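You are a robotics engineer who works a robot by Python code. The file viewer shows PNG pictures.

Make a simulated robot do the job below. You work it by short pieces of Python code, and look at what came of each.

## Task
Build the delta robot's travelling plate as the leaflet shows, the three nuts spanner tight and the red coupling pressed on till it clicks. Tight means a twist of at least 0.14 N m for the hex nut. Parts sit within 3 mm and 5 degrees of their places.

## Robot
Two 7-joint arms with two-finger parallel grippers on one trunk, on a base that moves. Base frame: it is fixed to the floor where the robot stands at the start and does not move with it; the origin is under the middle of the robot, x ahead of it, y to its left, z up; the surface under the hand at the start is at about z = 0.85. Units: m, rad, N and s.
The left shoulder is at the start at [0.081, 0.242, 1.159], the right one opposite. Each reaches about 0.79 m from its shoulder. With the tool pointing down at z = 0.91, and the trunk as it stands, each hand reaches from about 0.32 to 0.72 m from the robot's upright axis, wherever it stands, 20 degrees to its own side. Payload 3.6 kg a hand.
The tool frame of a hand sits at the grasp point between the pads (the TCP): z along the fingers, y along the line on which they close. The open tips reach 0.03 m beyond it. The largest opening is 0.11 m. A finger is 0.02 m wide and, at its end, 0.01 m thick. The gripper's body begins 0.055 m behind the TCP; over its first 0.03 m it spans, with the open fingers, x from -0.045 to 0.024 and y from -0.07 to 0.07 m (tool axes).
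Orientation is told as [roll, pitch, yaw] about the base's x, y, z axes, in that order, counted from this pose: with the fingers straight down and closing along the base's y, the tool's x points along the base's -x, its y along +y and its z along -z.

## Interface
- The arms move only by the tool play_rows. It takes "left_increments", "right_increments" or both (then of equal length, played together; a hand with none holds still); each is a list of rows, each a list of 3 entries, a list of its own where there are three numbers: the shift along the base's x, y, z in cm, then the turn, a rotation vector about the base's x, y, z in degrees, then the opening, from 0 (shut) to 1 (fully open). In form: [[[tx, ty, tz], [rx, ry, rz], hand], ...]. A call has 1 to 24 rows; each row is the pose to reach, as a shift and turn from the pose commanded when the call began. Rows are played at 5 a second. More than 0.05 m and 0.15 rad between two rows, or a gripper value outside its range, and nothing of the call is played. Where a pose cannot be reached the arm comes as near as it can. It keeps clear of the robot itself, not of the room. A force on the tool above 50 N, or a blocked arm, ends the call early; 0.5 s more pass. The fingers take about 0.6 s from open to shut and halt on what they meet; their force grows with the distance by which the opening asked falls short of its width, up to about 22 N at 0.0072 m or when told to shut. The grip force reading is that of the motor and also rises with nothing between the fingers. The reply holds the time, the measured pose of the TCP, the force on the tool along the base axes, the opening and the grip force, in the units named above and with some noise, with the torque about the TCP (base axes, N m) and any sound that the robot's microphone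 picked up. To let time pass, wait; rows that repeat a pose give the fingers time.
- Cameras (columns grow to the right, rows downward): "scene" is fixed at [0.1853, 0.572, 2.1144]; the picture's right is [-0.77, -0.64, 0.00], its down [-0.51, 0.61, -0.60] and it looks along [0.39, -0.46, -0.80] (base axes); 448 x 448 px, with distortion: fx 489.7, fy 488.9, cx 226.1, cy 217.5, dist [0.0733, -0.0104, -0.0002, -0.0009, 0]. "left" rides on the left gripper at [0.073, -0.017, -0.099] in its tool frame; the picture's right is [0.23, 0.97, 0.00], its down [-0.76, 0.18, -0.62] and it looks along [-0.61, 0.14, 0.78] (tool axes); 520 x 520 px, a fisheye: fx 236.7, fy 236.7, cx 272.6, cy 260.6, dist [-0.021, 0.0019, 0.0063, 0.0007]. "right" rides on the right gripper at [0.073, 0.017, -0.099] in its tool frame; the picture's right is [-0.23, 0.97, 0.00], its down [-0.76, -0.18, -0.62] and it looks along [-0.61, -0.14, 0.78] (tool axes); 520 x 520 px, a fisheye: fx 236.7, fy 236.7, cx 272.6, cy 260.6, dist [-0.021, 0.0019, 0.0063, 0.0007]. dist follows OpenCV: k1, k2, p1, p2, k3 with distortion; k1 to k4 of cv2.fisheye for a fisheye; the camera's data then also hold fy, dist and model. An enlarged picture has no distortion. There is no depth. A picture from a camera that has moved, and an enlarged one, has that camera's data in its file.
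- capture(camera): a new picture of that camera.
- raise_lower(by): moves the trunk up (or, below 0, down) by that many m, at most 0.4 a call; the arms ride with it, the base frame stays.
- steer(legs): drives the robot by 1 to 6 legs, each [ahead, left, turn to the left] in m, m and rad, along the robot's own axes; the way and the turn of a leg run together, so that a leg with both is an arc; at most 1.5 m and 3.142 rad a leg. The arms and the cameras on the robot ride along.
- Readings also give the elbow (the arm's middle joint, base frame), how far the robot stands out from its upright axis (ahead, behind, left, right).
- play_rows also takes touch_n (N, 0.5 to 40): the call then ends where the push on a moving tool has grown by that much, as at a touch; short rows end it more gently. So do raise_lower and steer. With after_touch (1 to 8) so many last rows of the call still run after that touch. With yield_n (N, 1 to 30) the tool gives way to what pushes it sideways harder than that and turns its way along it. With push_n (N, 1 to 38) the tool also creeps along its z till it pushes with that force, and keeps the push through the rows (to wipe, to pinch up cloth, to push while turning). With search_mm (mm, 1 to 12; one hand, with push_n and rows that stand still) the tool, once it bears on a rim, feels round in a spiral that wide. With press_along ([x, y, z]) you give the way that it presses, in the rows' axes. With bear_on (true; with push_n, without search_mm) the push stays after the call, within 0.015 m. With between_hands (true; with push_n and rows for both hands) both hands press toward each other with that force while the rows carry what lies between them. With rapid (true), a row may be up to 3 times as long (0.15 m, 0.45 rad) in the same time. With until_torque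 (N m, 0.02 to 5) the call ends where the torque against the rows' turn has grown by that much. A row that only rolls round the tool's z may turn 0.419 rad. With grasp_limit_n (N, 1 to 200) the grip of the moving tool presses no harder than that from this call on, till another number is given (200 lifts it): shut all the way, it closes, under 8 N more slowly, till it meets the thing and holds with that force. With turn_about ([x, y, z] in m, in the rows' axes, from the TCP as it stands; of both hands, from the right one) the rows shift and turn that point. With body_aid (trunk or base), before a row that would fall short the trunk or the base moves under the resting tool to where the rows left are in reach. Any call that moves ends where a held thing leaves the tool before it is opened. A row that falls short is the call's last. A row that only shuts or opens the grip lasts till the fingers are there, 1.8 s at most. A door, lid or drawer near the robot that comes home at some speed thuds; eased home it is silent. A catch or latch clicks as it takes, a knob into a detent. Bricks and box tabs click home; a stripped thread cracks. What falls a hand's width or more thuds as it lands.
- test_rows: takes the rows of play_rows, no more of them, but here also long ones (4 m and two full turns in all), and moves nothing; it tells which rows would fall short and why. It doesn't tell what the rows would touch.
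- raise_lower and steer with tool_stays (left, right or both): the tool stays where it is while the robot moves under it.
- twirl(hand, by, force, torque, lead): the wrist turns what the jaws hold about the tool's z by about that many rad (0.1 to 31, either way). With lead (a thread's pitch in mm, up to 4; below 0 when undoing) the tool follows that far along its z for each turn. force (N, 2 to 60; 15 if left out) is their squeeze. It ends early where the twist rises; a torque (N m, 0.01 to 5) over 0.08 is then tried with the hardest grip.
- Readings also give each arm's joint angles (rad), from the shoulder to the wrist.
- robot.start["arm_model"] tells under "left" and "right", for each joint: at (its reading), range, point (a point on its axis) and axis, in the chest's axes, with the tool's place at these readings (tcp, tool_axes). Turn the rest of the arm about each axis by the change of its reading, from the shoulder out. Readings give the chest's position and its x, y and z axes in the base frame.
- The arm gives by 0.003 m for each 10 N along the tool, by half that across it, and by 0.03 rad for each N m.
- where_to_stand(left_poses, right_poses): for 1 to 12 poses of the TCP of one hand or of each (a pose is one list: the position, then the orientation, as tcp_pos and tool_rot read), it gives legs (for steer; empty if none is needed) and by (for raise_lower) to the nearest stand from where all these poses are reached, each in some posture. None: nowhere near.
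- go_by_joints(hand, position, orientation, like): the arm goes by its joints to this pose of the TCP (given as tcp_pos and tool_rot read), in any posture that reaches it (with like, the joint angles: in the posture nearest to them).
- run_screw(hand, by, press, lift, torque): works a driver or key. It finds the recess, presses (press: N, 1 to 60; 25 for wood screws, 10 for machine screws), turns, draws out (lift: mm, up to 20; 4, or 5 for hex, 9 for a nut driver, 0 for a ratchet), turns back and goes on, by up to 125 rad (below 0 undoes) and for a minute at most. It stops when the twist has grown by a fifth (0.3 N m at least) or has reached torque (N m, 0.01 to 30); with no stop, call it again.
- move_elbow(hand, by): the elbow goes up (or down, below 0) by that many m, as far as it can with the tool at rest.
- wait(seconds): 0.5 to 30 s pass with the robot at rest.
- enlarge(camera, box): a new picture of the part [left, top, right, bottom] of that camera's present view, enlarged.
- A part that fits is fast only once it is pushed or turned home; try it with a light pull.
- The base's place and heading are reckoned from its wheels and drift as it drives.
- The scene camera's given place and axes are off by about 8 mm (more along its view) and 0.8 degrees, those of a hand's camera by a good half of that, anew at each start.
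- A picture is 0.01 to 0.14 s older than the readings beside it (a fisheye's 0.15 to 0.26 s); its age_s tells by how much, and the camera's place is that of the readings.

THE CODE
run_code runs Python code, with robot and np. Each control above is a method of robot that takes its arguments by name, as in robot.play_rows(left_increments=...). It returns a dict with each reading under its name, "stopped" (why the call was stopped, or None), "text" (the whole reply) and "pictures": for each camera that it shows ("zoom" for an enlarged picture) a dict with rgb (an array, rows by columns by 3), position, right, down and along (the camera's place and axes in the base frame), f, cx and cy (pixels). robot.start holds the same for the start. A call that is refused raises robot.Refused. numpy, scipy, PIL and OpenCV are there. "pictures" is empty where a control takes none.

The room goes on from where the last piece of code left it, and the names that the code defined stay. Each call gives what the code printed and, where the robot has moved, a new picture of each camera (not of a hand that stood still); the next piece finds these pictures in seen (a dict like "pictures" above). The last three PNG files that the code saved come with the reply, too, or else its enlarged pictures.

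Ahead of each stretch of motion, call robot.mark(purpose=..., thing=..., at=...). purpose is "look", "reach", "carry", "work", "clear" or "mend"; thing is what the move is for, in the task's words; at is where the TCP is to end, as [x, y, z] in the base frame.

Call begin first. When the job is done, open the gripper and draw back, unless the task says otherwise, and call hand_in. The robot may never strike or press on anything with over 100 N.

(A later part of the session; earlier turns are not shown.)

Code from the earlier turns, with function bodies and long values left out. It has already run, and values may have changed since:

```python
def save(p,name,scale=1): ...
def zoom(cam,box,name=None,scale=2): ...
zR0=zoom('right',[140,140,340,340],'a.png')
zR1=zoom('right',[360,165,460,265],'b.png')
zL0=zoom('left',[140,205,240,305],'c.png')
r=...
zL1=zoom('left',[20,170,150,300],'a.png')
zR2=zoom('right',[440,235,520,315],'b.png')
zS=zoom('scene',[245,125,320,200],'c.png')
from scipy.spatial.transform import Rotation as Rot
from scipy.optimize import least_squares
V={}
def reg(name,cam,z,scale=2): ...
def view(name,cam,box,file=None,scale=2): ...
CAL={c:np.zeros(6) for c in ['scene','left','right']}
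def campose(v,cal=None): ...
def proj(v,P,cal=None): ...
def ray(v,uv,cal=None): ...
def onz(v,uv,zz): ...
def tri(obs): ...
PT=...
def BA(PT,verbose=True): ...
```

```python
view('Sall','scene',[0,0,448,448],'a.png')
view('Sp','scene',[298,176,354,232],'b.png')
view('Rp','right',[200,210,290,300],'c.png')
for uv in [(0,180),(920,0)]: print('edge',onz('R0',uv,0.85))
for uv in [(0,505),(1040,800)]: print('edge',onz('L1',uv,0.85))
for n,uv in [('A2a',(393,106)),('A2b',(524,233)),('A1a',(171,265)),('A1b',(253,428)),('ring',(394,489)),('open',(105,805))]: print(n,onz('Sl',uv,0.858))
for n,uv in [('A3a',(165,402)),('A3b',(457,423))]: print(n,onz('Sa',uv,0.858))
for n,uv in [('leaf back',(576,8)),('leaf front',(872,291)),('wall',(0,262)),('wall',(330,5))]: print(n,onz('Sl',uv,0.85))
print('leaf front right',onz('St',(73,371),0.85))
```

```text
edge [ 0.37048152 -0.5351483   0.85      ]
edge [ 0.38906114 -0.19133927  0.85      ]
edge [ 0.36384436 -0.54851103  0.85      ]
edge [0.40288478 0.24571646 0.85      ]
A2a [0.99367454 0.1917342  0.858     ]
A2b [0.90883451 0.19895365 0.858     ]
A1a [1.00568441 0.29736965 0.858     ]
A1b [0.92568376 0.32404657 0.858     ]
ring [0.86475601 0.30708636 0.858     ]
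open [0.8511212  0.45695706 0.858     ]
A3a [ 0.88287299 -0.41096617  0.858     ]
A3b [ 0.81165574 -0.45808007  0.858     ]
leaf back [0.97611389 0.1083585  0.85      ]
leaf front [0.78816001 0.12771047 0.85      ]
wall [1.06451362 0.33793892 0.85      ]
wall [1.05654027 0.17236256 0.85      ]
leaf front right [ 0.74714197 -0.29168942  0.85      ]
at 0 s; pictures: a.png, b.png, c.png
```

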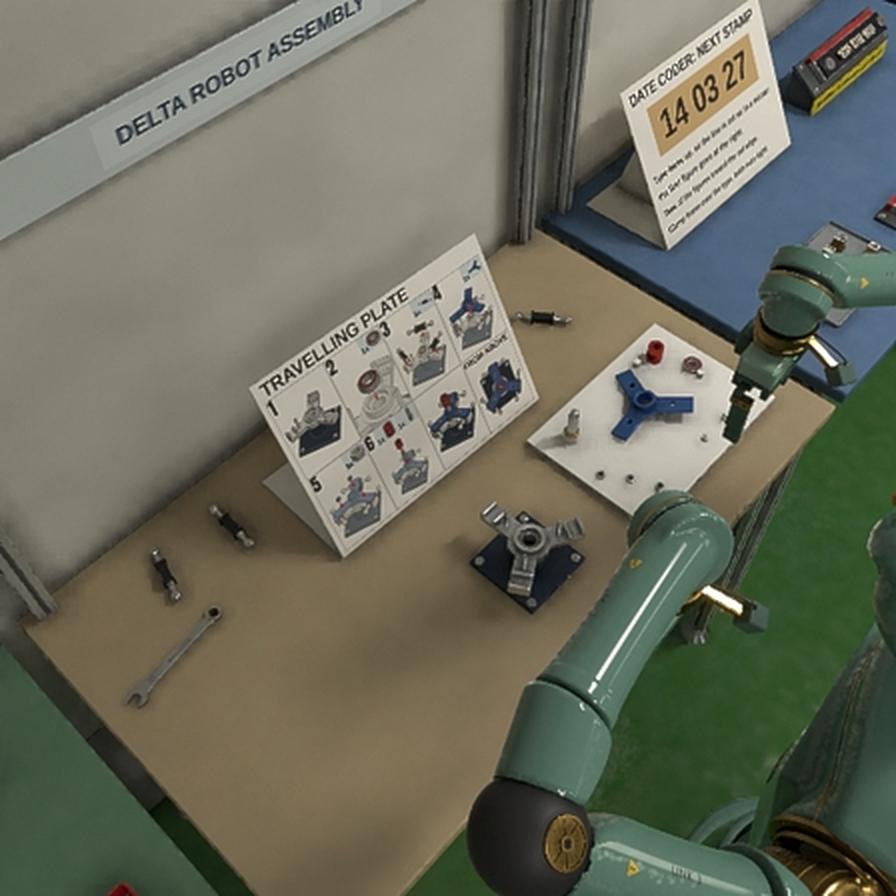

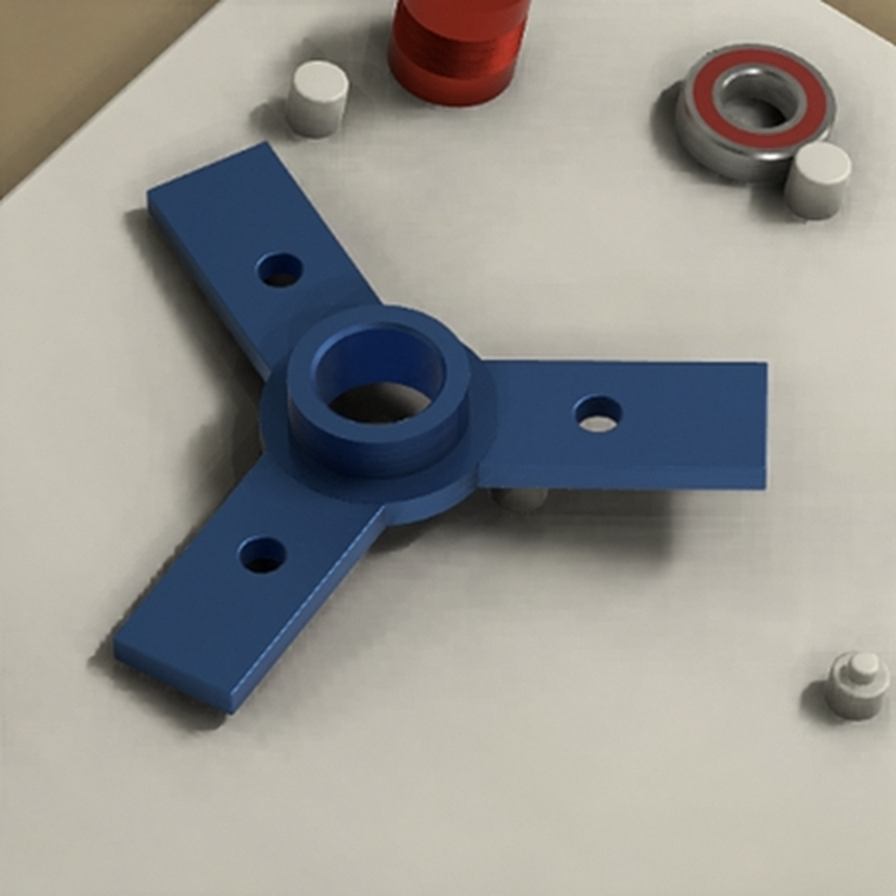

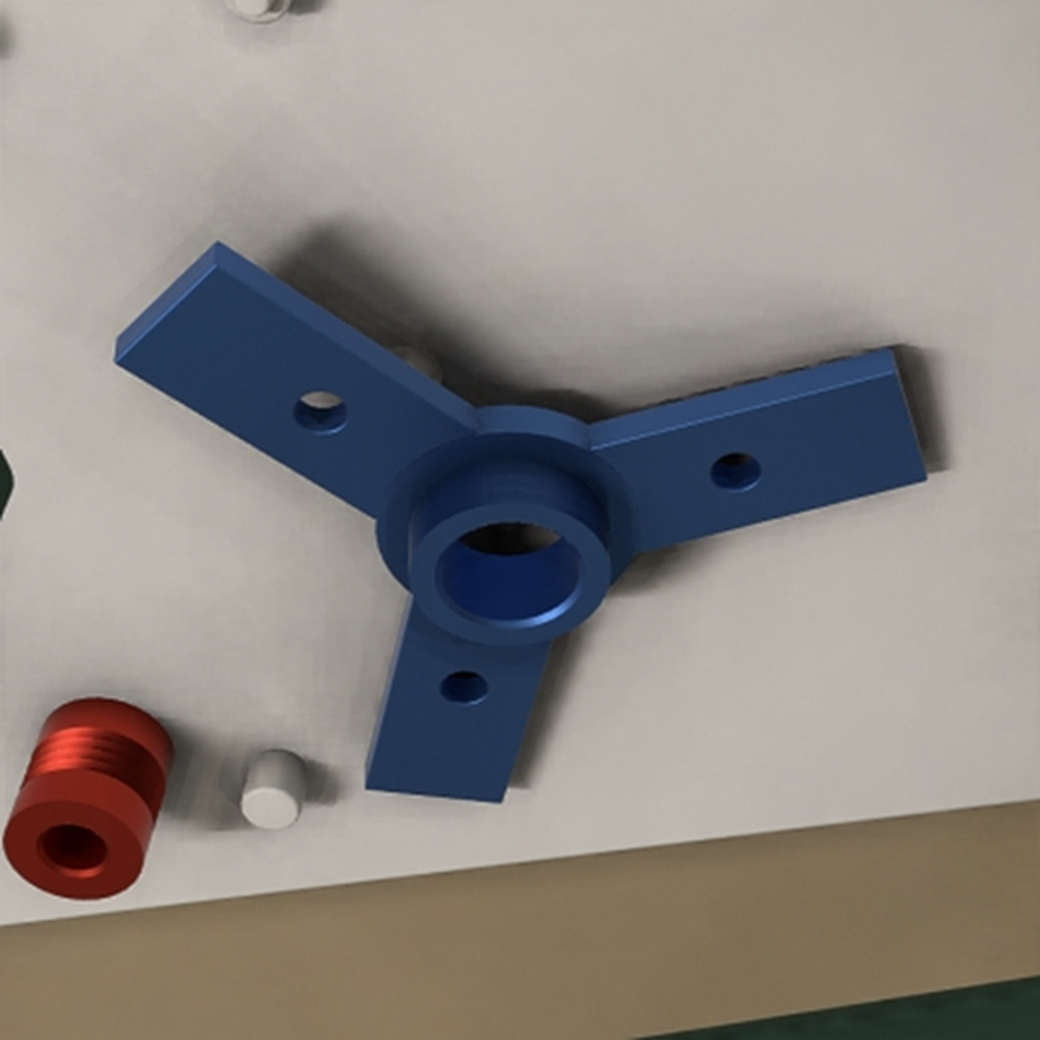

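```python
d=np.radians
def W(**k):
    try:
        r=robot.where_to_stand(**k); print(r['text'])
    except Exception as e: print('ERR',e)
fix=[0.579,-0.039,0.95]
print('bearing+fix R'); W(right_poses=[[0.589,-0.5,0.89,0,0,0],fix+[0,0,0]])
print('A1 L'); W(left_poses=[[0.966,0.311,0.885,0,0,d(-18)]])
print('A2 L'); W(left_poses=[[0.951,0.195,0.885,0,0,d(-5)]])
print('A1,A2,fix L'); W(left_poses=[[0.966,0.311,0.885,0,0,d(-18)],[0.951,0.195,0.885,0,0,d(-5)],fix+[0,0,0]])
print('A3 R'); W(right_poses=[[0.847,-0.4345,0.885,0,0,d(33)]])
print('A3 fix R'); W(right_poses=[[0.847,-0.4345,0.885,0,0,d(33)],fix+[0,0,0],[0.589,-0.5,0.89,0,0,0]])
print('all'); W(left_poses=[[0.966,0.311,0.885,0,0,d(-18)],[0.951,0.195,0.885,0,0,d(-5)],fix+[0,0,0]],right_poses=[[0.847,-0.4345,0.885,0,0,d(33)],fix+[0,0,0],[0.589,-0.5,0.89,0,0,0]])
print('spanner'); W(left_poses=[[0.858,0.38,0.882,0,0,d(90)],fix+[0,0,0]])
```

```text
bearing+fix R
legs: [[0.075, 0.0, 0.0]]
by: -0.1
A1 L
legs: [[0.3, 0.15, 0.0], [0.0, 0.0, -1.047]]
by: 0.1
A2 L
legs: [[0.225, 0.15, 0.0], [0.0, 0.0, -1.047]]
by: 0.0
A1,A2,fix L
legs: [[0.3, 0.15, 0.0], [0.0, 0.0, -1.047]]
by: 0.1
A3 R
legs: [[0.225, -0.075, 0.0], [0.0, 0.0, 0.524]]
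by: 0.0
A3 fix R
legs: [[0.225, -0.075, 0.0], [0.0, 0.0, 0.524]]
by: 0.0
all
legs: None
by: None
spanner
legs: [[0.225, 0.075, 0.0], [0.0, 0.0, -0.524]]
by: 0.0
at 0 s; pictures: scene
```

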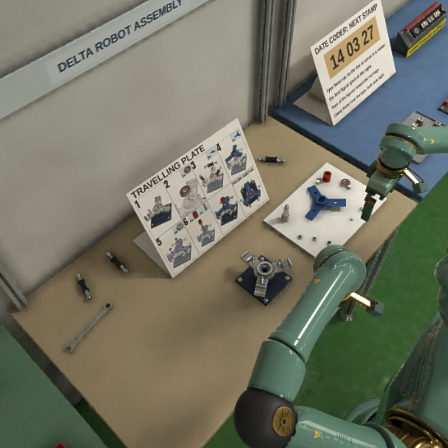

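```python
view('Sh','scene',[345,110,448,230],'a.png')
view('Sb','scene',[298,250,448,448],'b.png')
view('Rg','right',[70,180,500,520],'c.png')
```

```text
at 0 s; pictures: a.png, b.png, c.png
```

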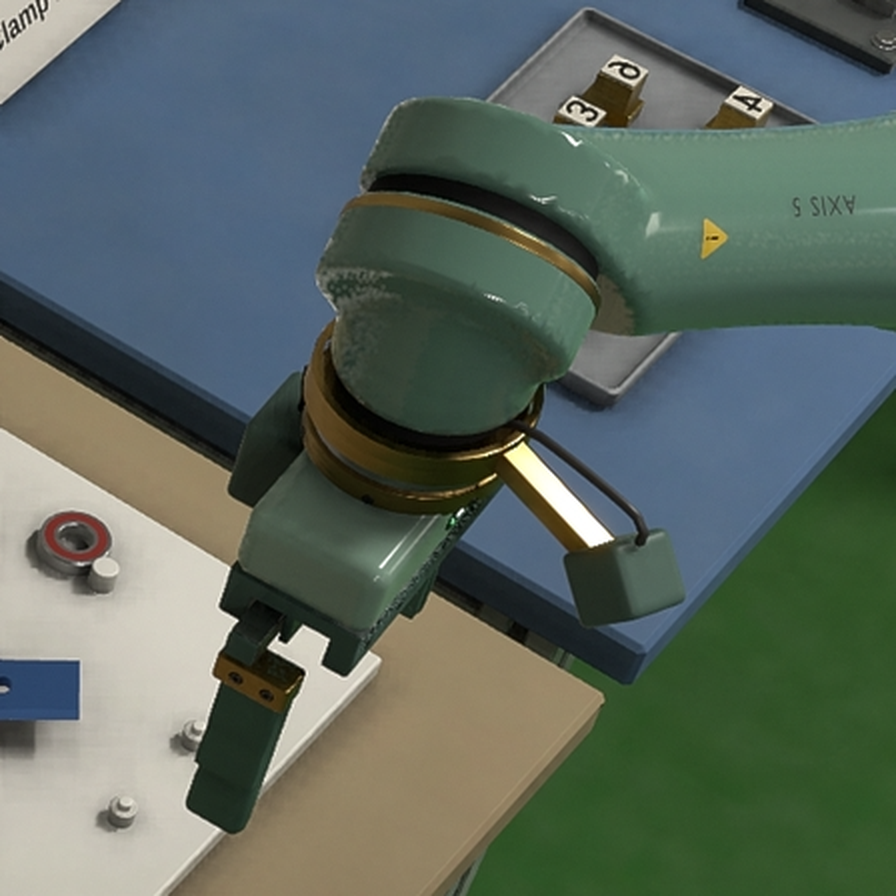

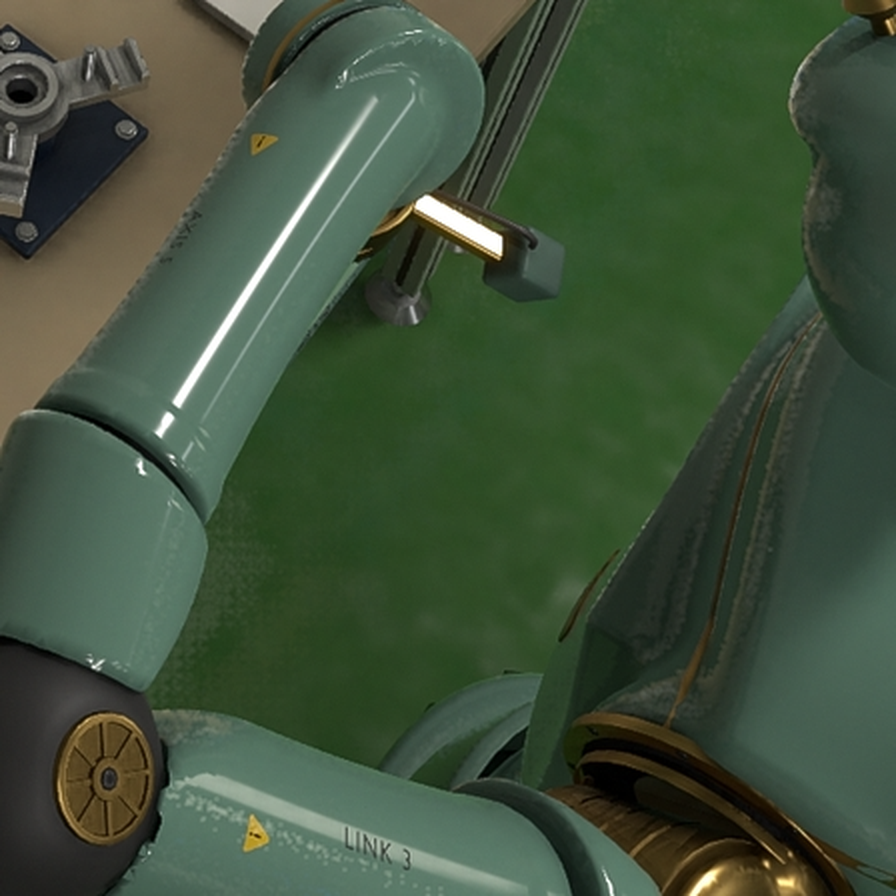

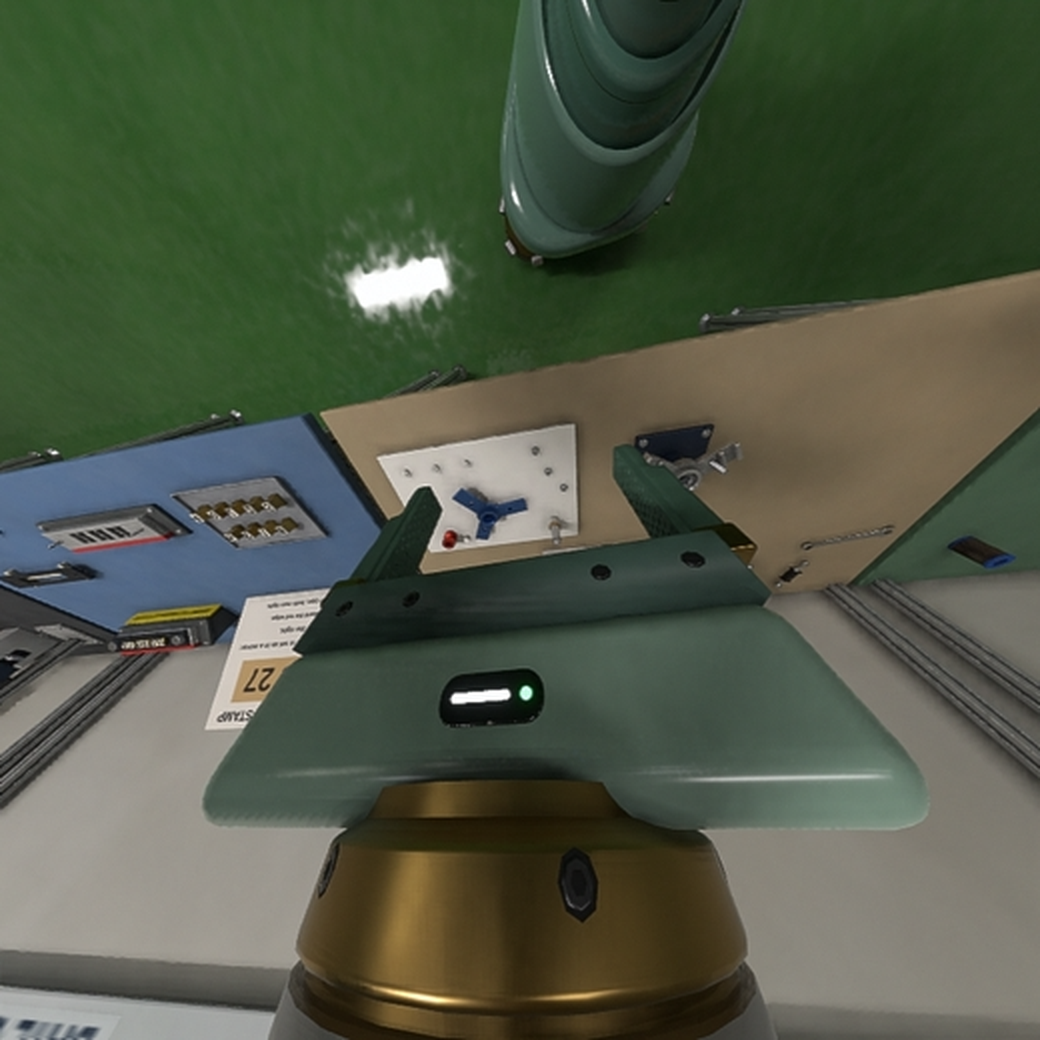

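```python
R0m=np.diag([-1.,1,-1])
def Rrpy(rpy): return Rot.from_euler('xyz',rpy).as_matrix()@R0m
def rpyR(R): return Rot.from_matrix(R@R0m).as_euler('xyz')
def mount(h):
    s=1 if h=='right' else -1
    a=np.arctan2(0.2278,0.9737); t=np.arcsin(0.6227)
    al=np.array([-np.sin(t)*np.cos(a),-s*np.sin(t)*np.sin(a),np.cos(t)]); ri=np.array([-s*np.sin(a),np.cos(a),0]); dn=np.cross(al,ri)
    return np.array([ri,dn,al]).T, np.array([0.075*np.cos(a),s*0.075*np.sin(a),-0.099])
def toolpose_of(v):
    d=V[v]; Rm,pm=mount(d['cam']); Rt=d['R']@Rm.T; return Rt,d['p']-Rt@pm
for v in ['R0','L0']:
    Rt,pt=toolpose_of(v); print(v,pt,rpyR(Rt))
def tray_(v,uv):
    Rt,pt=toolpose_of(v); p,dd=ray(v,uv); return Rt.T@(p-pt),Rt.T@dd
def ontool(v,uv,ax,val):
    p,dd=tray_(v,uv); return p+dd*(val-p[ax])/dd[ax]
np.set_printoptions(precision=4,suppress=True,linewidth=160)
for uv in [(712,530),(770,598),(335,592),(295,650),(775,612),(925,790),(205,800)]: print(uv,ontool('Rg',uv,0,0.024))
print('finger',[ontool('R0',uv,1,-0.055) for uv in [(342,505),(394,604)]])
print('finger side',[ontool('R0',uv,0,0.01) for uv in [(342,505),(305,508),(280,528),(232,612),(180,638),(100,745),(10,885)]])
print('fixture')
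for n,uv,zz in [('s1',(317,229),.9394),('s2',(609,284),.9394),('s3',(418,476),.9394),('bore',(444,370),.9157)]: print(n,onz('Sf',uv,zz))
```

```text
R0 [ 0.40585123 -0.26803301  1.15370811] [ 0.00041595 -0.00020825  0.00014979]
L0 [0.3341414  0.09948018 1.15979178] [-0.00122644 -0.00017332  0.0002256 ]
(712, 530) [ 0.024   0.0538 -0.0543]
(770, 598) [ 0.024   0.0529 -0.0731]
(335, 592) [ 0.024  -0.0506 -0.0561]
(295, 650) [ 0.024  -0.0504 -0.0727]
(775, 612) [ 0.024   0.0518 -0.0758]
(925, 790) [ 0.024   0.0511 -0.0967]
(205, 800) [ 0.024  -0.0474 -0.0967]
finger [array([ 0.0087, -0.055 ,  0.0316]), array([-0.0103, -0.055 ,  0.0316])]
finger side [array([ 0.01  , -0.0535,  0.0289]), array([ 0.01  , -0.06  ,  0.0304]), array([ 0.01  , -0.0623,  0.0256]), array([ 0.01  , -0.0614,  0.0048]), array([ 0.01  , -0.0671,  0.0009]), array([ 0.01  , -0.0682, -0.0183]), array([ 0.01  , -0.0675, -0.0378])]
fixture
s1 [ 0.6212 -0.0401  0.9394]
s2 [ 0.555  -0.0735  0.9394]
s3 [0.5585 0.0004 0.9394]
bore [ 0.5794 -0.0396  0.9157]
at 0 s; pictures: none, as the robot has not moved
```

```python
view('Rt','right',[240,0,400,110],'a.png')
view('Lt','left',[185,0,345,110],'b.png')
save(robot.start['pictures']['right']['rgb'][0:130,220:420],'c.png',4)
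```

```text
at 0 s; pictures: a.png, b.png, c.png
```

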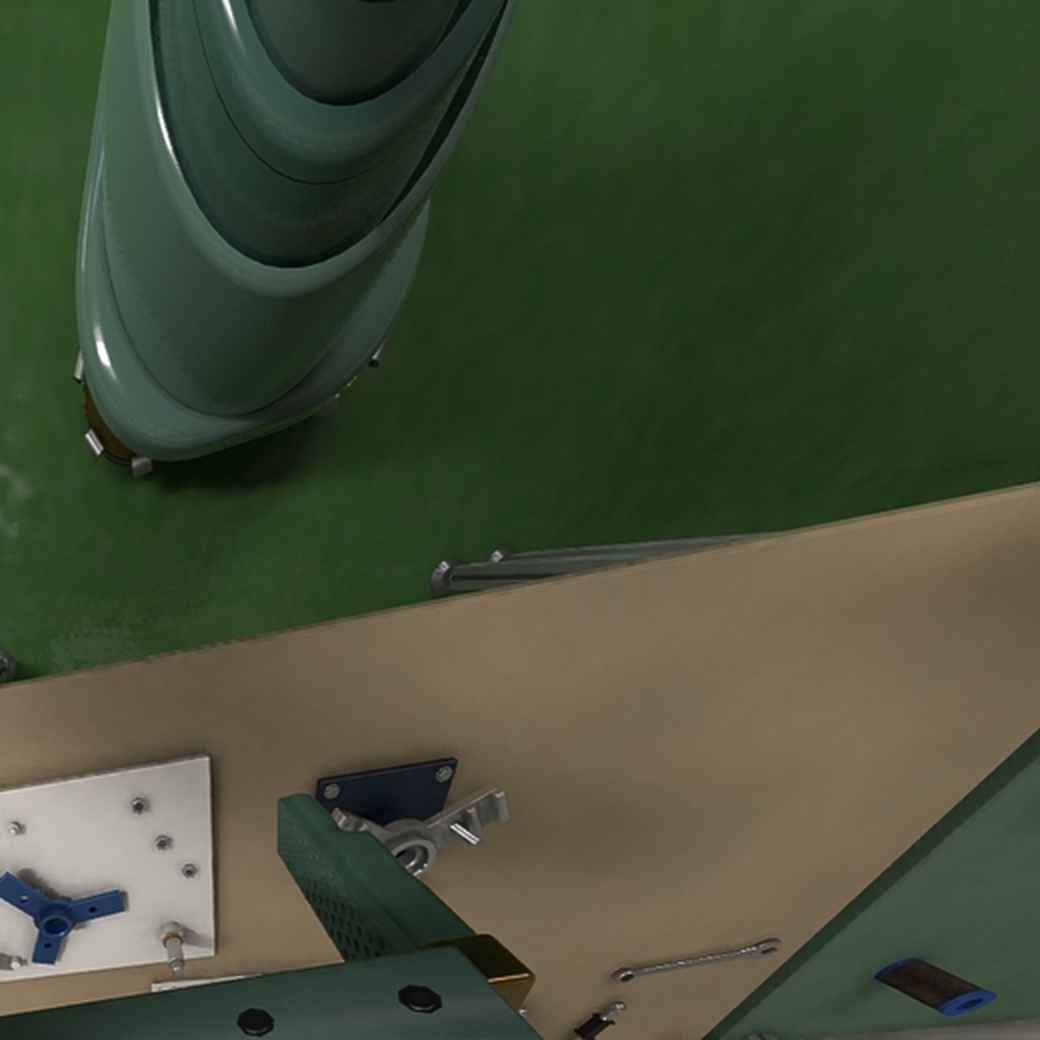

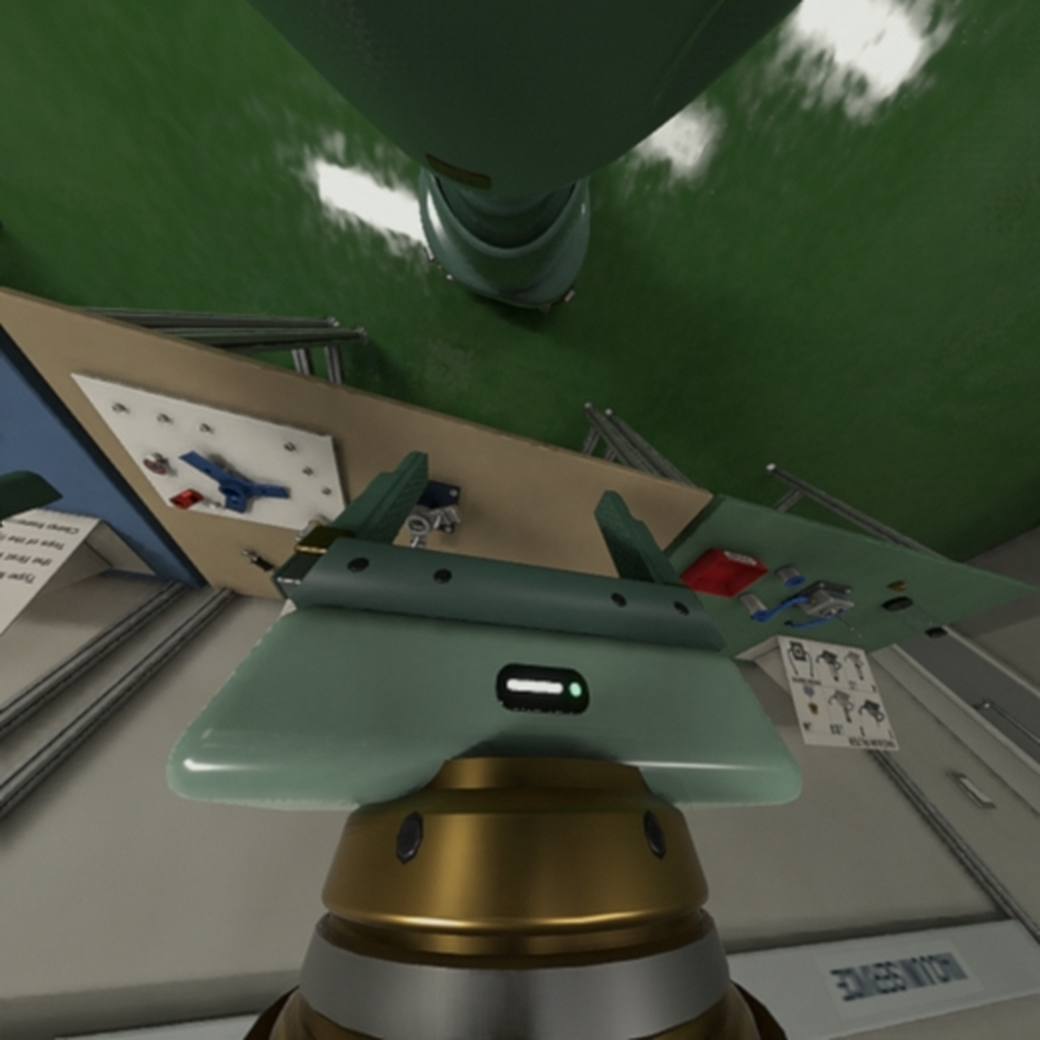

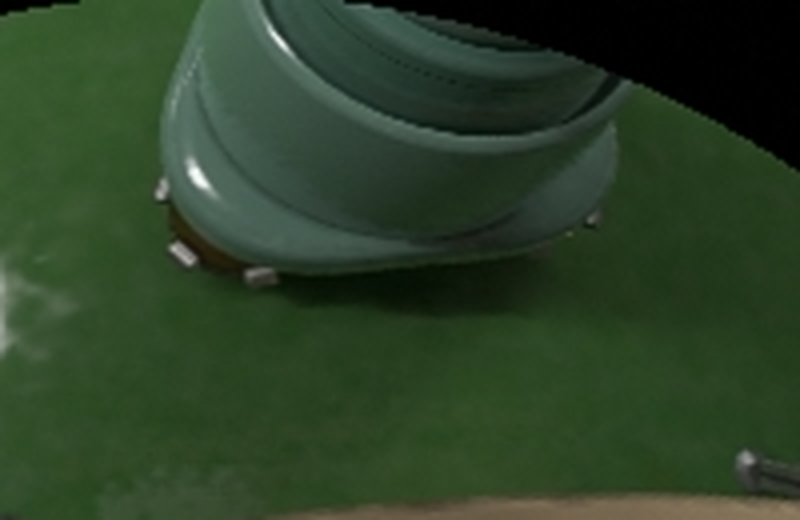

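```python
for uv in [(500,192),(420,150),(590,170)]: print(uv,onz('Lt',uv,0.85),onz('Lt',uv,1.0))
for uv in [(110,0),(515,0),(340,100),(290,265)]: print(uv,onz('Rt',uv,0.85),onz('Rt',uv,0.6))
AM=robot.start['arm_model']
def fk(h,q,full=False):
    m=AM[h]; R=np.eye(3); t=np.zeros(3); pts=[]; axs=[]
    for i in range(7):
        a=np.array(m['axis'][i]); a=a/np.linalg.norm(a); p=np.array(m['point'][i])
        pts.append(R@p+t); axs.append(R@a)
        Ri=Rot.from_rotvec(a*(q[i]-m['at'][i])).as_matrix(); ti=p-Ri@p
        t=R@ti+t; R=R@Ri
    Rt=R@np.array(m['tool_axes']).T; pt=R@np.array(m['tcp'])+t
    return (Rt,pt,np.array(pts),np.array(axs)) if full else (Rt,pt)
def chestT(r): return np.array(r['chest axes']).T, np.array(r['chest position'])
Rc0,pc0=chestT(robot.start)
print(Rc0@fk('left',AM['left']['at'])[0], Rc0@fk('left',AM['left']['at'])[1]+pc0)
def chest_at(x,y,th,Rc=Rc0,pc=pc0):
    Rz=Rot.from_euler('z',th).as_matrix(); return Rz@Rc, Rz@np.array([pc[0],0,pc[2]])+np.array([x,y,0])
def ik(h,P,R,ch,q0,w=0.02):
    Rc,pc=ch; Pl=Rc.T@(np.array(P)-pc); Rl=Rc.T@R; rg=np.array(AM[h]['range']); q=np.clip(np.array(q0,float),rg[:,0]+.03,rg[:,1]-.03)
    for it in range(150):
        Rt,pt,pts,axs=fk(h,q,True); U,_,Wt=np.linalg.svd(Rt); Rt=U@Wt
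        e=np.r_[Pl-pt,0.2*Rot.from_matrix(Rl@Rt.T).as_rotvec()]
        if np.linalg.norm(e)<2e-4: break
        J=np.r_[np.cross(axs,pt-pts).T,0.2*axs.T]
        for k in range(3):
            dq=J.T@np.linalg.solve(J@J.T+w*w*np.eye(6),e); dq*=min(1,0.3/np.abs(dq).max())
            bad=((q+dq<rg[:,0]+.03)|(q+dq>rg[:,1]-.03))&(np.abs(J).sum(0)>0)
            if not bad.any(): break
            J[:,bad]=0
        q=np.clip(q+dq,rg[:,0]+.03,rg[:,1]-.03)
    return q,np.linalg.norm(e),Rc@pts[3]+pc
for h in ['left','right']:
    Rt,pt,pts,axs=fk(h,AM[h]['at'],True); print(h,(Rc0@pts.T).T+pc0,(Rc0@axs.T).T)
W(left_poses=[[1.0,0.0,1.2,0,0,0]]); W(left_poses=[[1.05,0.0,0.9,0,0,0]]); W(left_poses=[[1.12,0.0,0.9,0,0,0]]); W(left_poses=[[1.2,0.0,0.9,0,0,0]])
```

```text
(500, 192) [0.1556 0.0366 0.85  ] [0.1933 0.0535 1.    ]
(420, 150) [ 0.1482 -0.0438  0.85  ] [0.1886 0.0025 1.    ]
(590, 170) [0.122  0.1223 0.85  ] [0.172  0.1077 1.    ]
(110, 0) [ 0.139  -0.2084  0.85  ] [ 0.0182 -0.1817  0.6   ]
(515, 0) [ 0.178  -0.0352  0.85  ] [0.0814 0.099  0.6   ]
(340, 100) [ 0.1844 -0.1078  0.85  ] [ 0.0918 -0.0186  0.6   ]
(290, 265) [ 0.2253 -0.1293  0.85  ] [ 0.158  -0.0535  0.6   ]
[[-0.9999 -0.0009 -0.0001]
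 [-0.0009  1.      0.0001]
 [ 0.0001  0.0002 -0.9999]] [0.3329 0.0963 1.1597]
left [[0.0799 0.172  1.1577]
 [0.0799 0.24   1.1577]
 [0.1373 0.2899 1.2123]
 [0.2849 0.3818 1.3476]
 [0.3155 0.291  1.3611]
 [0.333  0.0963 1.3497]
 [0.3329 0.0963 1.2947]] [[ 0.     -1.     -0.    ]
 [-0.6888  0.      0.7249]
 [-0.6134 -0.5328 -0.5829]
 [ 0.6374  0.1017 -0.7638]
 [-0.0892  0.9943  0.0579]
 [-0.7652  0.4052  0.5003]
 [ 0.0001 -0.0001  1.    ]]
right [[ 0.0799 -0.1754  1.1577]
 [ 0.0799 -0.2434  1.1576]
 [ 0.124  -0.3229  1.1801]
 [ 0.2482 -0.4928  1.2454]
 [ 0.3126 -0.4324  1.2844]
 [ 0.4045 -0.2695  1.3427]
 [ 0.4045 -0.2695  1.2877]] [[ 0.     -1.     -0.    ]
 [ 0.4546 -0.     -0.8907]
 [ 0.471  -0.8488  0.2404]
 [-0.4968 -0.0301  0.8673]
 [ 0.4691  0.8315  0.2975]
 [-0.133   0.8556 -0.5003]
 [-0.0002 -0.0002 -1.    ]]
legs: [[0.3, -0.075, 0.0], [0.0, 0.0, -1.047]]
by: 0.1
legs: [[0.3, 0.075, 0.0], [0.0, 0.0, -1.571]]
by: 0.0
legs: None
by: None
legs: None
by: None
at 0 s; pictures: scene
```

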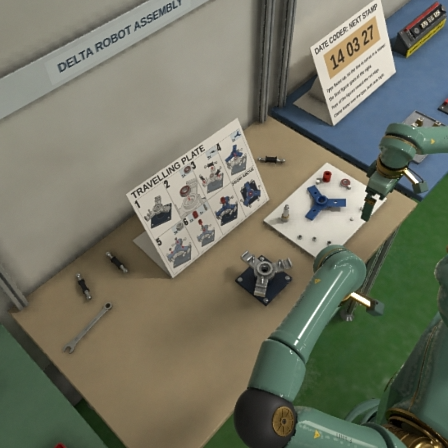

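```python
W(left_poses=[[0.4,1.3,1.0,0,0,0]]); W(left_poses=[[-1.3,0.0,1.0,0,0,0]]); W(left_poses=[[1.0,0.0,1.35,0,0,0]])
W(left_poses=[[0.85,0.24,0.9,0,0,0]],right_poses=[[0.85,-0.24,0.9,0,0,0]])
W(left_poses=[[0.80,0.24,0.9,0,0,0]],right_poses=[[0.80,-0.24,0.9,0,0,0]])
W(left_poses=[[0.90,0.24,0.9,0,0,0]],right_poses=[[0.90,-0.24,0.9,0,0,0]])
W(left_poses=[[0.95,0.24,0.9,0,0,0]],right_poses=[[0.95,-0.24,0.9,0,0,0]])
qL0=np.array(AM['left']['at']); qR0=np.array(AM['right']['at'])
def chk(h,st,poses):
    ch=chest_at(st[0],st[1],d(st[2])); out=[]
    for P in poses:
        q,e,el=ik(h,P[:3],Rrpy(d(P[3:])),ch,qL0 if h=='left' else qR0); out.append((round(e*1000,1),np.round(q,2).tolist()))
    return out
for st in [(0.1,-0.05,0),(0.15,-0.1,0),(0.2,-0.05,10),(0.2,0,15),(0.22,-0.05,10)]:
    print(st)
    for o in chk('right',st,[[0.589,-0.5,0.89,0,0,0],[0.646,-0.475,0.9,0,0,0],[0.847,-0.4345,0.885,0,0,33],fix+[0,0,0],fix+[0,0,60],fix+[0,0,-60]]): print('   ',o)
```

```text
legs: [[0.075, 0.675, 0.0]]
by: 0.0
legs: [[-0.9, -0.225, 0.0]]
by: 0.0
legs: [[0.3, -0.075, 0.0], [0.0, 0.0, -1.047]]
by: 0.1
legs: [[0.3, 0.0, 0.0]]
by: 0.1
legs: [[0.3, 0.0, 0.0]]
by: 0.1
legs: None
by: None
legs: None
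by: None
(0.1, -0.05, 0)
    (np.float64(22.4), [2.11, 1.15, -2.32, 1.67, -1.91, 1.32, -2.97])
    (np.float64(26.7), [2.06, 0.97, -2.28, 1.5, -1.8, 1.29, -2.97])
    (np.float64(129.8), [1.9, 0.53, -2.39, 1.08, -1.82, 0.8, -2.97])
    (np.float64(0.1), [1.69, 0.17, -1.56, 1.54, -2.23, 1.91, -2.39])
    (np.float64(49.6), [2.32, -0.01, -2.32, 1.72, -1.41, 0.92, -2.87])
    (np.float64(0.1), [1.6, 0.16, -1.45, 1.53, -2.41, 2.05, -1.43])
(0.15, -0.1, 0)
    (np.float64(0.1), [1.98, 1.27, -2.11, 1.89, -2.03, 1.49, -2.97])
    (np.float64(0.2), [1.99, 1.06, -2.12, 1.69, -1.9, 1.45, -2.97])
    (np.float64(100.9), [1.96, 0.53, -2.39, 1.25, -1.79, 0.89, -2.97])
    (np.float64(0.0), [1.68, 0.04, -1.56, 1.59, -2.25, 1.92, -2.22])
    (np.float64(33.3), [2.11, 0.0, -2.01, 1.71, -1.72, 1.26, -2.82])
    (np.float64(0.0), [1.59, 0.04, -1.45, 1.59, -2.43, 2.07, -1.26])
(0.2, -0.05, 10)
    (np.float64(1.6), [0.12, 2.08, -0.69, 2.07, -1.57, 0.83, -2.96])
    (np.float64(0.2), [-0.1, 2.0, -0.32, 1.94, -1.6, 1.03, -2.97])
    (np.float64(89.4), [2.05, 1.0, -2.4, 1.54, -2.02, 1.03, -2.97])
    (np.float64(0.0), [1.64, 0.43, -1.53, 2.1, -2.3, 1.97, -1.94])
    (np.float64(0.1), [1.74, 0.43, -1.63, 2.1, -2.19, 1.84, -2.92])
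    (np.float64(0.0), [1.53, 0.42, -1.42, 2.1, -2.45, 2.14, -1.0])
(0.2, 0, 15)
    (np.float64(21.3), [0.32, 2.14, -1.05, 2.03, -1.57, 0.69, -2.97])
    (np.float64(20.0), [0.19, 2.07, -0.77, 1.94, -1.57, 0.86, -2.97])
    (np.float64(105.3), [2.07, 1.23, -2.41, 1.55, -2.17, 1.04, -2.97])
    (np.float64(0.1), [1.63, 0.72, -1.52, 2.31, -2.3, 1.97, -1.93])
    (np.float64(0.0), [1.73, 0.72, -1.62, 2.31, -2.21, 1.86, -2.92])
    (np.float64(0.0), [1.51, 0.7, -1.39, 2.31, -2.41, 2.12, -0.98])
(0.22, -0.05, 10)
    (np.float64(0.2), [0.44, 2.01, -0.91, 2.12, -1.74, 0.99, -2.97])
    (np.float64(0.0), [0.2, 1.88, -0.51, 2.01, -1.8, 1.19, -2.97])
    (np.float64(85.0), [2.07, 1.05, -2.4, 1.6, -2.06, 1.06, -2.97])
    (np.float64(0.0), [1.64, 0.41, -1.53, 2.16, -2.3, 1.98, -1.88])
    (np.float64(0.1), [1.73, 0.41, -1.62, 2.16, -2.2, 1.85, -2.85])
    (np.float64(0.1), [1.53, 0.4, -1.42, 2.16, -2.45, 2.15, -0.94])
at 0 s; pictures: scene
```

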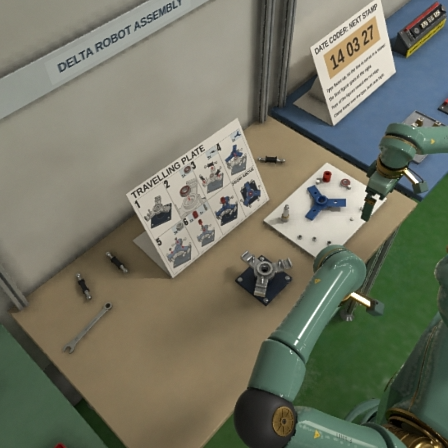

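```python
print('bearing',onz('Sp',(759,97),0.868),[onz('Sp',uv,0.868) for uv in [(682,95),(836,100)]])
print('peg',onz('Sp',(823,163),0.871),onz('Sp',(816,198),0.859))
def reachscan(h,st,poses,q0):
    ch=chest_at(st[0],st[1],d(st[2])); out=[]; q=q0; rg=np.array(AM[h]['range'])
    for P in poses:
        q,e,el=ik(h,P[:3],Rrpy(d(P[3:])),ch,q); out.append((round(float(e*1000),1),np.round(q,2).tolist(),np.round(el,2).tolist()))
    return out
for st in [(0.21,-0.1,10),(0.21,-0.1,20),(0.22,-0.08,28)]:
    print(st)
    for o in reachscan('right',st,[[0.589,-0.5,1.0,0,0,-30],[0.589,-0.5,0.89,0,0,-30],fix+[0,0,-30],[0.7,-0.3,1.1,0,0,-90],[0.847,-0.4345,0.885,0,0,-146],[0.65,-0.04,0.95,0,0,-90],[0.545,0.02,0.95,0,0,-152],[0.545,-0.1,0.95,0,0,-212]],qR0): print('   ',o)
```

```text
bearing [ 0.5886 -0.5002  0.868 ] [array([ 0.6013, -0.4906,  0.868 ]), array([ 0.5758, -0.5096,  0.868 ])]
peg [ 0.5679 -0.4904  0.871 ] [ 0.5677 -0.4916  0.859 ]
(0.21, -0.1, 10)
    (0.0, [2.02, 1.82, -1.68, 2.24, -2.28, 2.16, -2.77], [0.34, -0.64, 1.14])
    (0.1, [1.98, 1.82, -2.05, 2.21, -2.28, 1.69, -2.53], [0.34, -0.64, 1.13])
    (0.0, [1.92, 0.23, -1.8, 1.98, -1.95, 1.58, -1.19], [0.64, -0.31, 1.21])
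    (0.0, [2.33, 0.99, -1.87, 1.92, -1.89, 2.02, -1.18], [0.54, -0.54, 1.26])
    (0.0, [1.76, 0.92, -1.9, 1.16, -1.88, 1.53, -0.65], [0.58, -0.51, 1.15])
    (0.0, [1.88, 0.26, -1.79, 1.76, -1.96, 1.64, -0.42], [0.64, -0.32, 1.2])
    (0.0, [1.76, 0.04, -1.64, 1.86, -2.14, 1.81, 0.94], [0.64, -0.25, 1.16])
    (0.0, [1.64, 0.43, -1.54, 2.26, -2.31, 1.99, 1.91], [0.64, -0.37, 1.13])
(0.21, -0.1, 20)
    (0.0, [1.88, 2.15, -1.52, 2.3, -2.28, 2.17, -2.88], [0.33, -0.61, 1.14])
    (0.0, [1.99, 2.18, -1.99, 2.26, -2.38, 1.81, -2.71], [0.32, -0.61, 1.11])
    (0.0, [2.1, 0.39, -1.99, 2.16, -1.83, 1.38, -0.99], [0.67, -0.29, 1.25])
    (0.1, [2.7, 1.24, -2.22, 2.07, -1.9, 2.07, -1.18], [0.55, -0.54, 1.25])
    (0.0, [2.08, 1.18, -2.35, 1.35, -1.72, 1.37, -0.56], [0.59, -0.52, 1.18])
    (0.1, [2.11, 0.44, -2.06, 1.96, -1.75, 1.37, -0.22], [0.67, -0.31, 1.25])
    (0.0, [2.02, 0.19, -1.88, 2.03, -1.85, 1.45, 1.22], [0.66, -0.23, 1.23])
    (0.0, [2.0, 0.59, -1.89, 2.42, -2.01, 1.54, 2.25], [0.67, -0.35, 1.22])
(0.22, -0.08, 28)
    (0.1, [1.65, 2.48, -1.43, 2.27, -2.09, 1.93, -2.96], [0.3, -0.55, 1.18])
    (0.0, [1.79, 2.45, -1.87, 2.23, -2.27, 1.66, -2.83], [0.31, -0.55, 1.14])
    (0.0, [2.1, 0.63, -2.01, 2.38, -1.93, 1.43, -0.87], [0.71, -0.28, 1.24])
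    (0.1, [2.76, 1.61, -2.07, 2.19, -2.41, 2.68, -1.56], [0.57, -0.52, 1.16])
    (0.1, [2.42, 1.55, -2.53, 1.47, -1.97, 1.53, -0.64], [0.58, -0.51, 1.15])
    (0.0, [2.22, 0.67, -2.19, 2.19, -1.79, 1.32, -0.08], [0.7, -0.3, 1.26])
    (0.0, [2.08, 0.38, -1.95, 2.26, -1.87, 1.4, 1.4], [0.7, -0.2, 1.25])
    (29.7, [2.05, 0.74, -1.98, 2.48, -1.93, 1.55, 2.25], [0.71, -0.31, 1.22])
at 0 s; pictures: none, as the robot has not moved
```

```python
from scipy.interpolate import PchipInterpolator
LAST={'r':robot.start}; LOG=[]
def campose_tool(h,pic):
    Rc=np.array([pic['right'],pic['down'],pic['along']]).T; U,_,Wt=np.linalg.svd(Rc); Rc=U@Wt
    Rm,pm=mount(h); Rt=Rc@Rm.T; return Rt,np.array(pic['position'])-Rt@pm
def pose(h):
    return campose_tool(h,robot.capture(camera=h)['pictures'][h])
def show(r,hs=('left','right')):
    LAST['r']=r; LOG.append(r)
    print('t',r.get('time_s'),'stopped:',r['stopped'])
    for h in hs:
        if h+'_tcp_pos' in r: print(h,r[h+'_tcp_pos'],np.round(np.degrees(r[h+'_tool_rot']),2),'F',r[h+'_contact_force'],'T',r[h+'_ft_torque'],'gap',r[h+'_finger_gap'],r[h+'_finger_force'],'q',r[h+'_joint angles'])
    known=('left_','right_','time_s','trunk travel','stands out','chest','robot x')
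    for l in r['text'].split('\n'):
        if not l.startswith(known): print('  >',l)
def drive_leg(x,y,th):
    x0,y0,t0=LAST['r']['robot x, y, heading']; D=Rot.from_euler('z',-t0).as_matrix()[:2,:2]@np.array([x-x0,y-y0]); a=th-t0
    M=np.eye(2) if abs(a)<1e-6 else np.array([[np.sin(a),-(1-np.cos(a))],[1-np.cos(a),np.sin(a)]])/a
    v=np.linalg.solve(M,D); return [float(v[0]),float(v[1]),float(a)]
leg=drive_leg(0.2,-0.1,d(10)); print(leg)
robot.mark(purpose='reach',thing='bearing',at=[0.589,-0.5,0.89])
r=robot.steer(legs=[leg]); print(r['text']); LAST['r']=r
for h in ['left','right']:
    Rt,pt=pose(h); print(h,pt,np.degrees(rpyR(Rt)))
```

```text
[0.18909627202294654, -0.11735712736485496, 0.17553292519943295]
time_s: 3.2
left_tcp_pos: [0.5113, 0.055, 1.1603]
left_tool_rot: [0.001, 0.001, 0.17]
left_contact_force: [0.3, -1.4, -0.6]
left_ft_torque: [0.03, 0.03, -0.02]
left_finger_gap: 0.1101
left_finger_force: 0.1
left_joint angles: [2.503, 0.562, -1.691, 2.105, 2.847, -1.829, 2.059]
left_elbow: [0.4143, 0.3328, 1.3491]
right_tcp_pos: [0.6437, -0.2934, 1.153]
right_tool_rot: [0.001, 0.001, 0.168]
right_contact_force: [0.1, -0.1, 0.6]
right_ft_torque: [0.01, 0.01, -0.02]
right_finger_gap: 0.11
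right_finger_force: 0.2
right_joint angles: [2.215, 1.014, -1.515, 1.997, -2.042, 2.391, -2.988]
right_elbow: [0.526, -0.5421, 1.2456]
trunk travel left (down, up): [-0.275, 0.488]
robot x, y, heading: [0.1948, -0.0978, 0.164]
stands out: [0.461, 0.29, 0.445, 0.557]
chest position: [0.2586, -0.0867, 1.1616]
chest axes: [[0.9713, 0.1646, -0.1717], [-0.1671, 0.9859, 0.0002], [0.1693, 0.0285, 0.9851]]
left [0.5116 0.0561 1.1607] [0.0654 0.0313 9.695 ]
right [ 0.6434 -0.293   1.153 ] [-0.0037 -0.0146  9.7449]
at 3 s; pictures: scene, right, left
```

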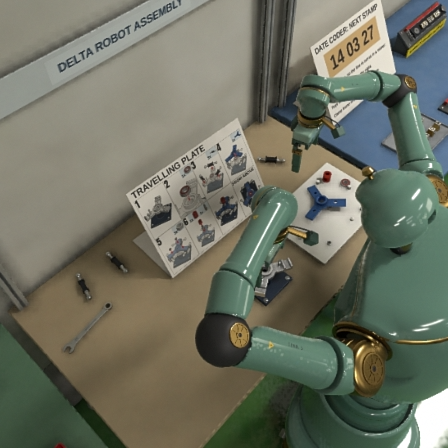

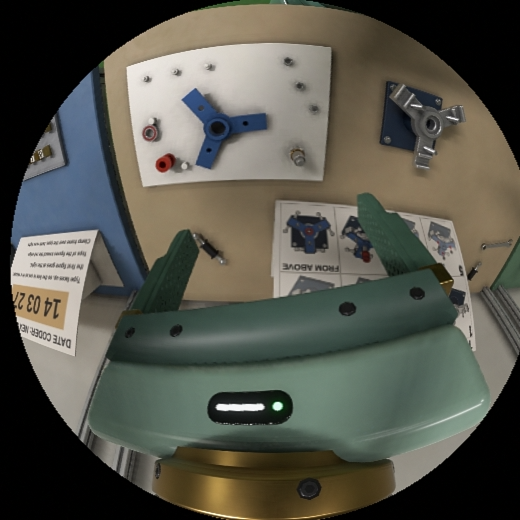

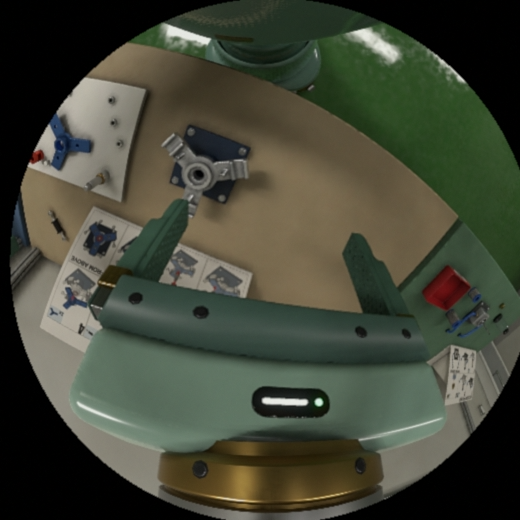

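```python
def fishpix(cam,P):
    pic=robot.capture(camera=cam)['pictures'][cam]
    R=np.array([pic['right'],pic['down'],pic['along']]).T; q=(np.array(P)-pic['position'])@R
    if cam=='scene': return np.array([pic['f']*q[0]/q[2]+pic['cx'],pic['fy']*q[1]/q[2]+pic['cy']])
    rr=np.hypot(q[0],q[1]); th=np.arctan2(rr,q[2]); k=pic['dist']; td=th*(1+k[0]*th**2+k[1]*th**4+k[2]*th**6+k[3]*th**8)
    return np.array([pic['cx']+pic['f']*td*q[0]/rr,pic['cy']+pic['f']*td*q[1]/rr])
EP={'n':1}
def look(name,cam,P,size,file=None,scale=2):
    u=fishpix(cam,P); W_=448 if cam=='scene' else 520; h=size/2; u=np.clip(u,h,W_-h)
    z=view(name,cam,[u[0]-h,u[1]-h,u[0]+h,u[1]+h],file,scale); V[name]['ep']=EP['n'] if cam!='scene' else 0; V[name]['t']=LAST['r']['time_s']
    print(name,'f',z['f']); return z
look('R3f','right',[0.579,-0.039,0.91],96,'a.png'); look('L3f','left',[0.579,-0.039,0.91],96,'b.png'); look('R3t','right',[0.6,-0.4,0.87],150,'c.png')
```

```text
R3f f 304.3
L3f f 914.3
R3t f 412.1
at 3 s; pictures: a.png, b.png, c.png
```

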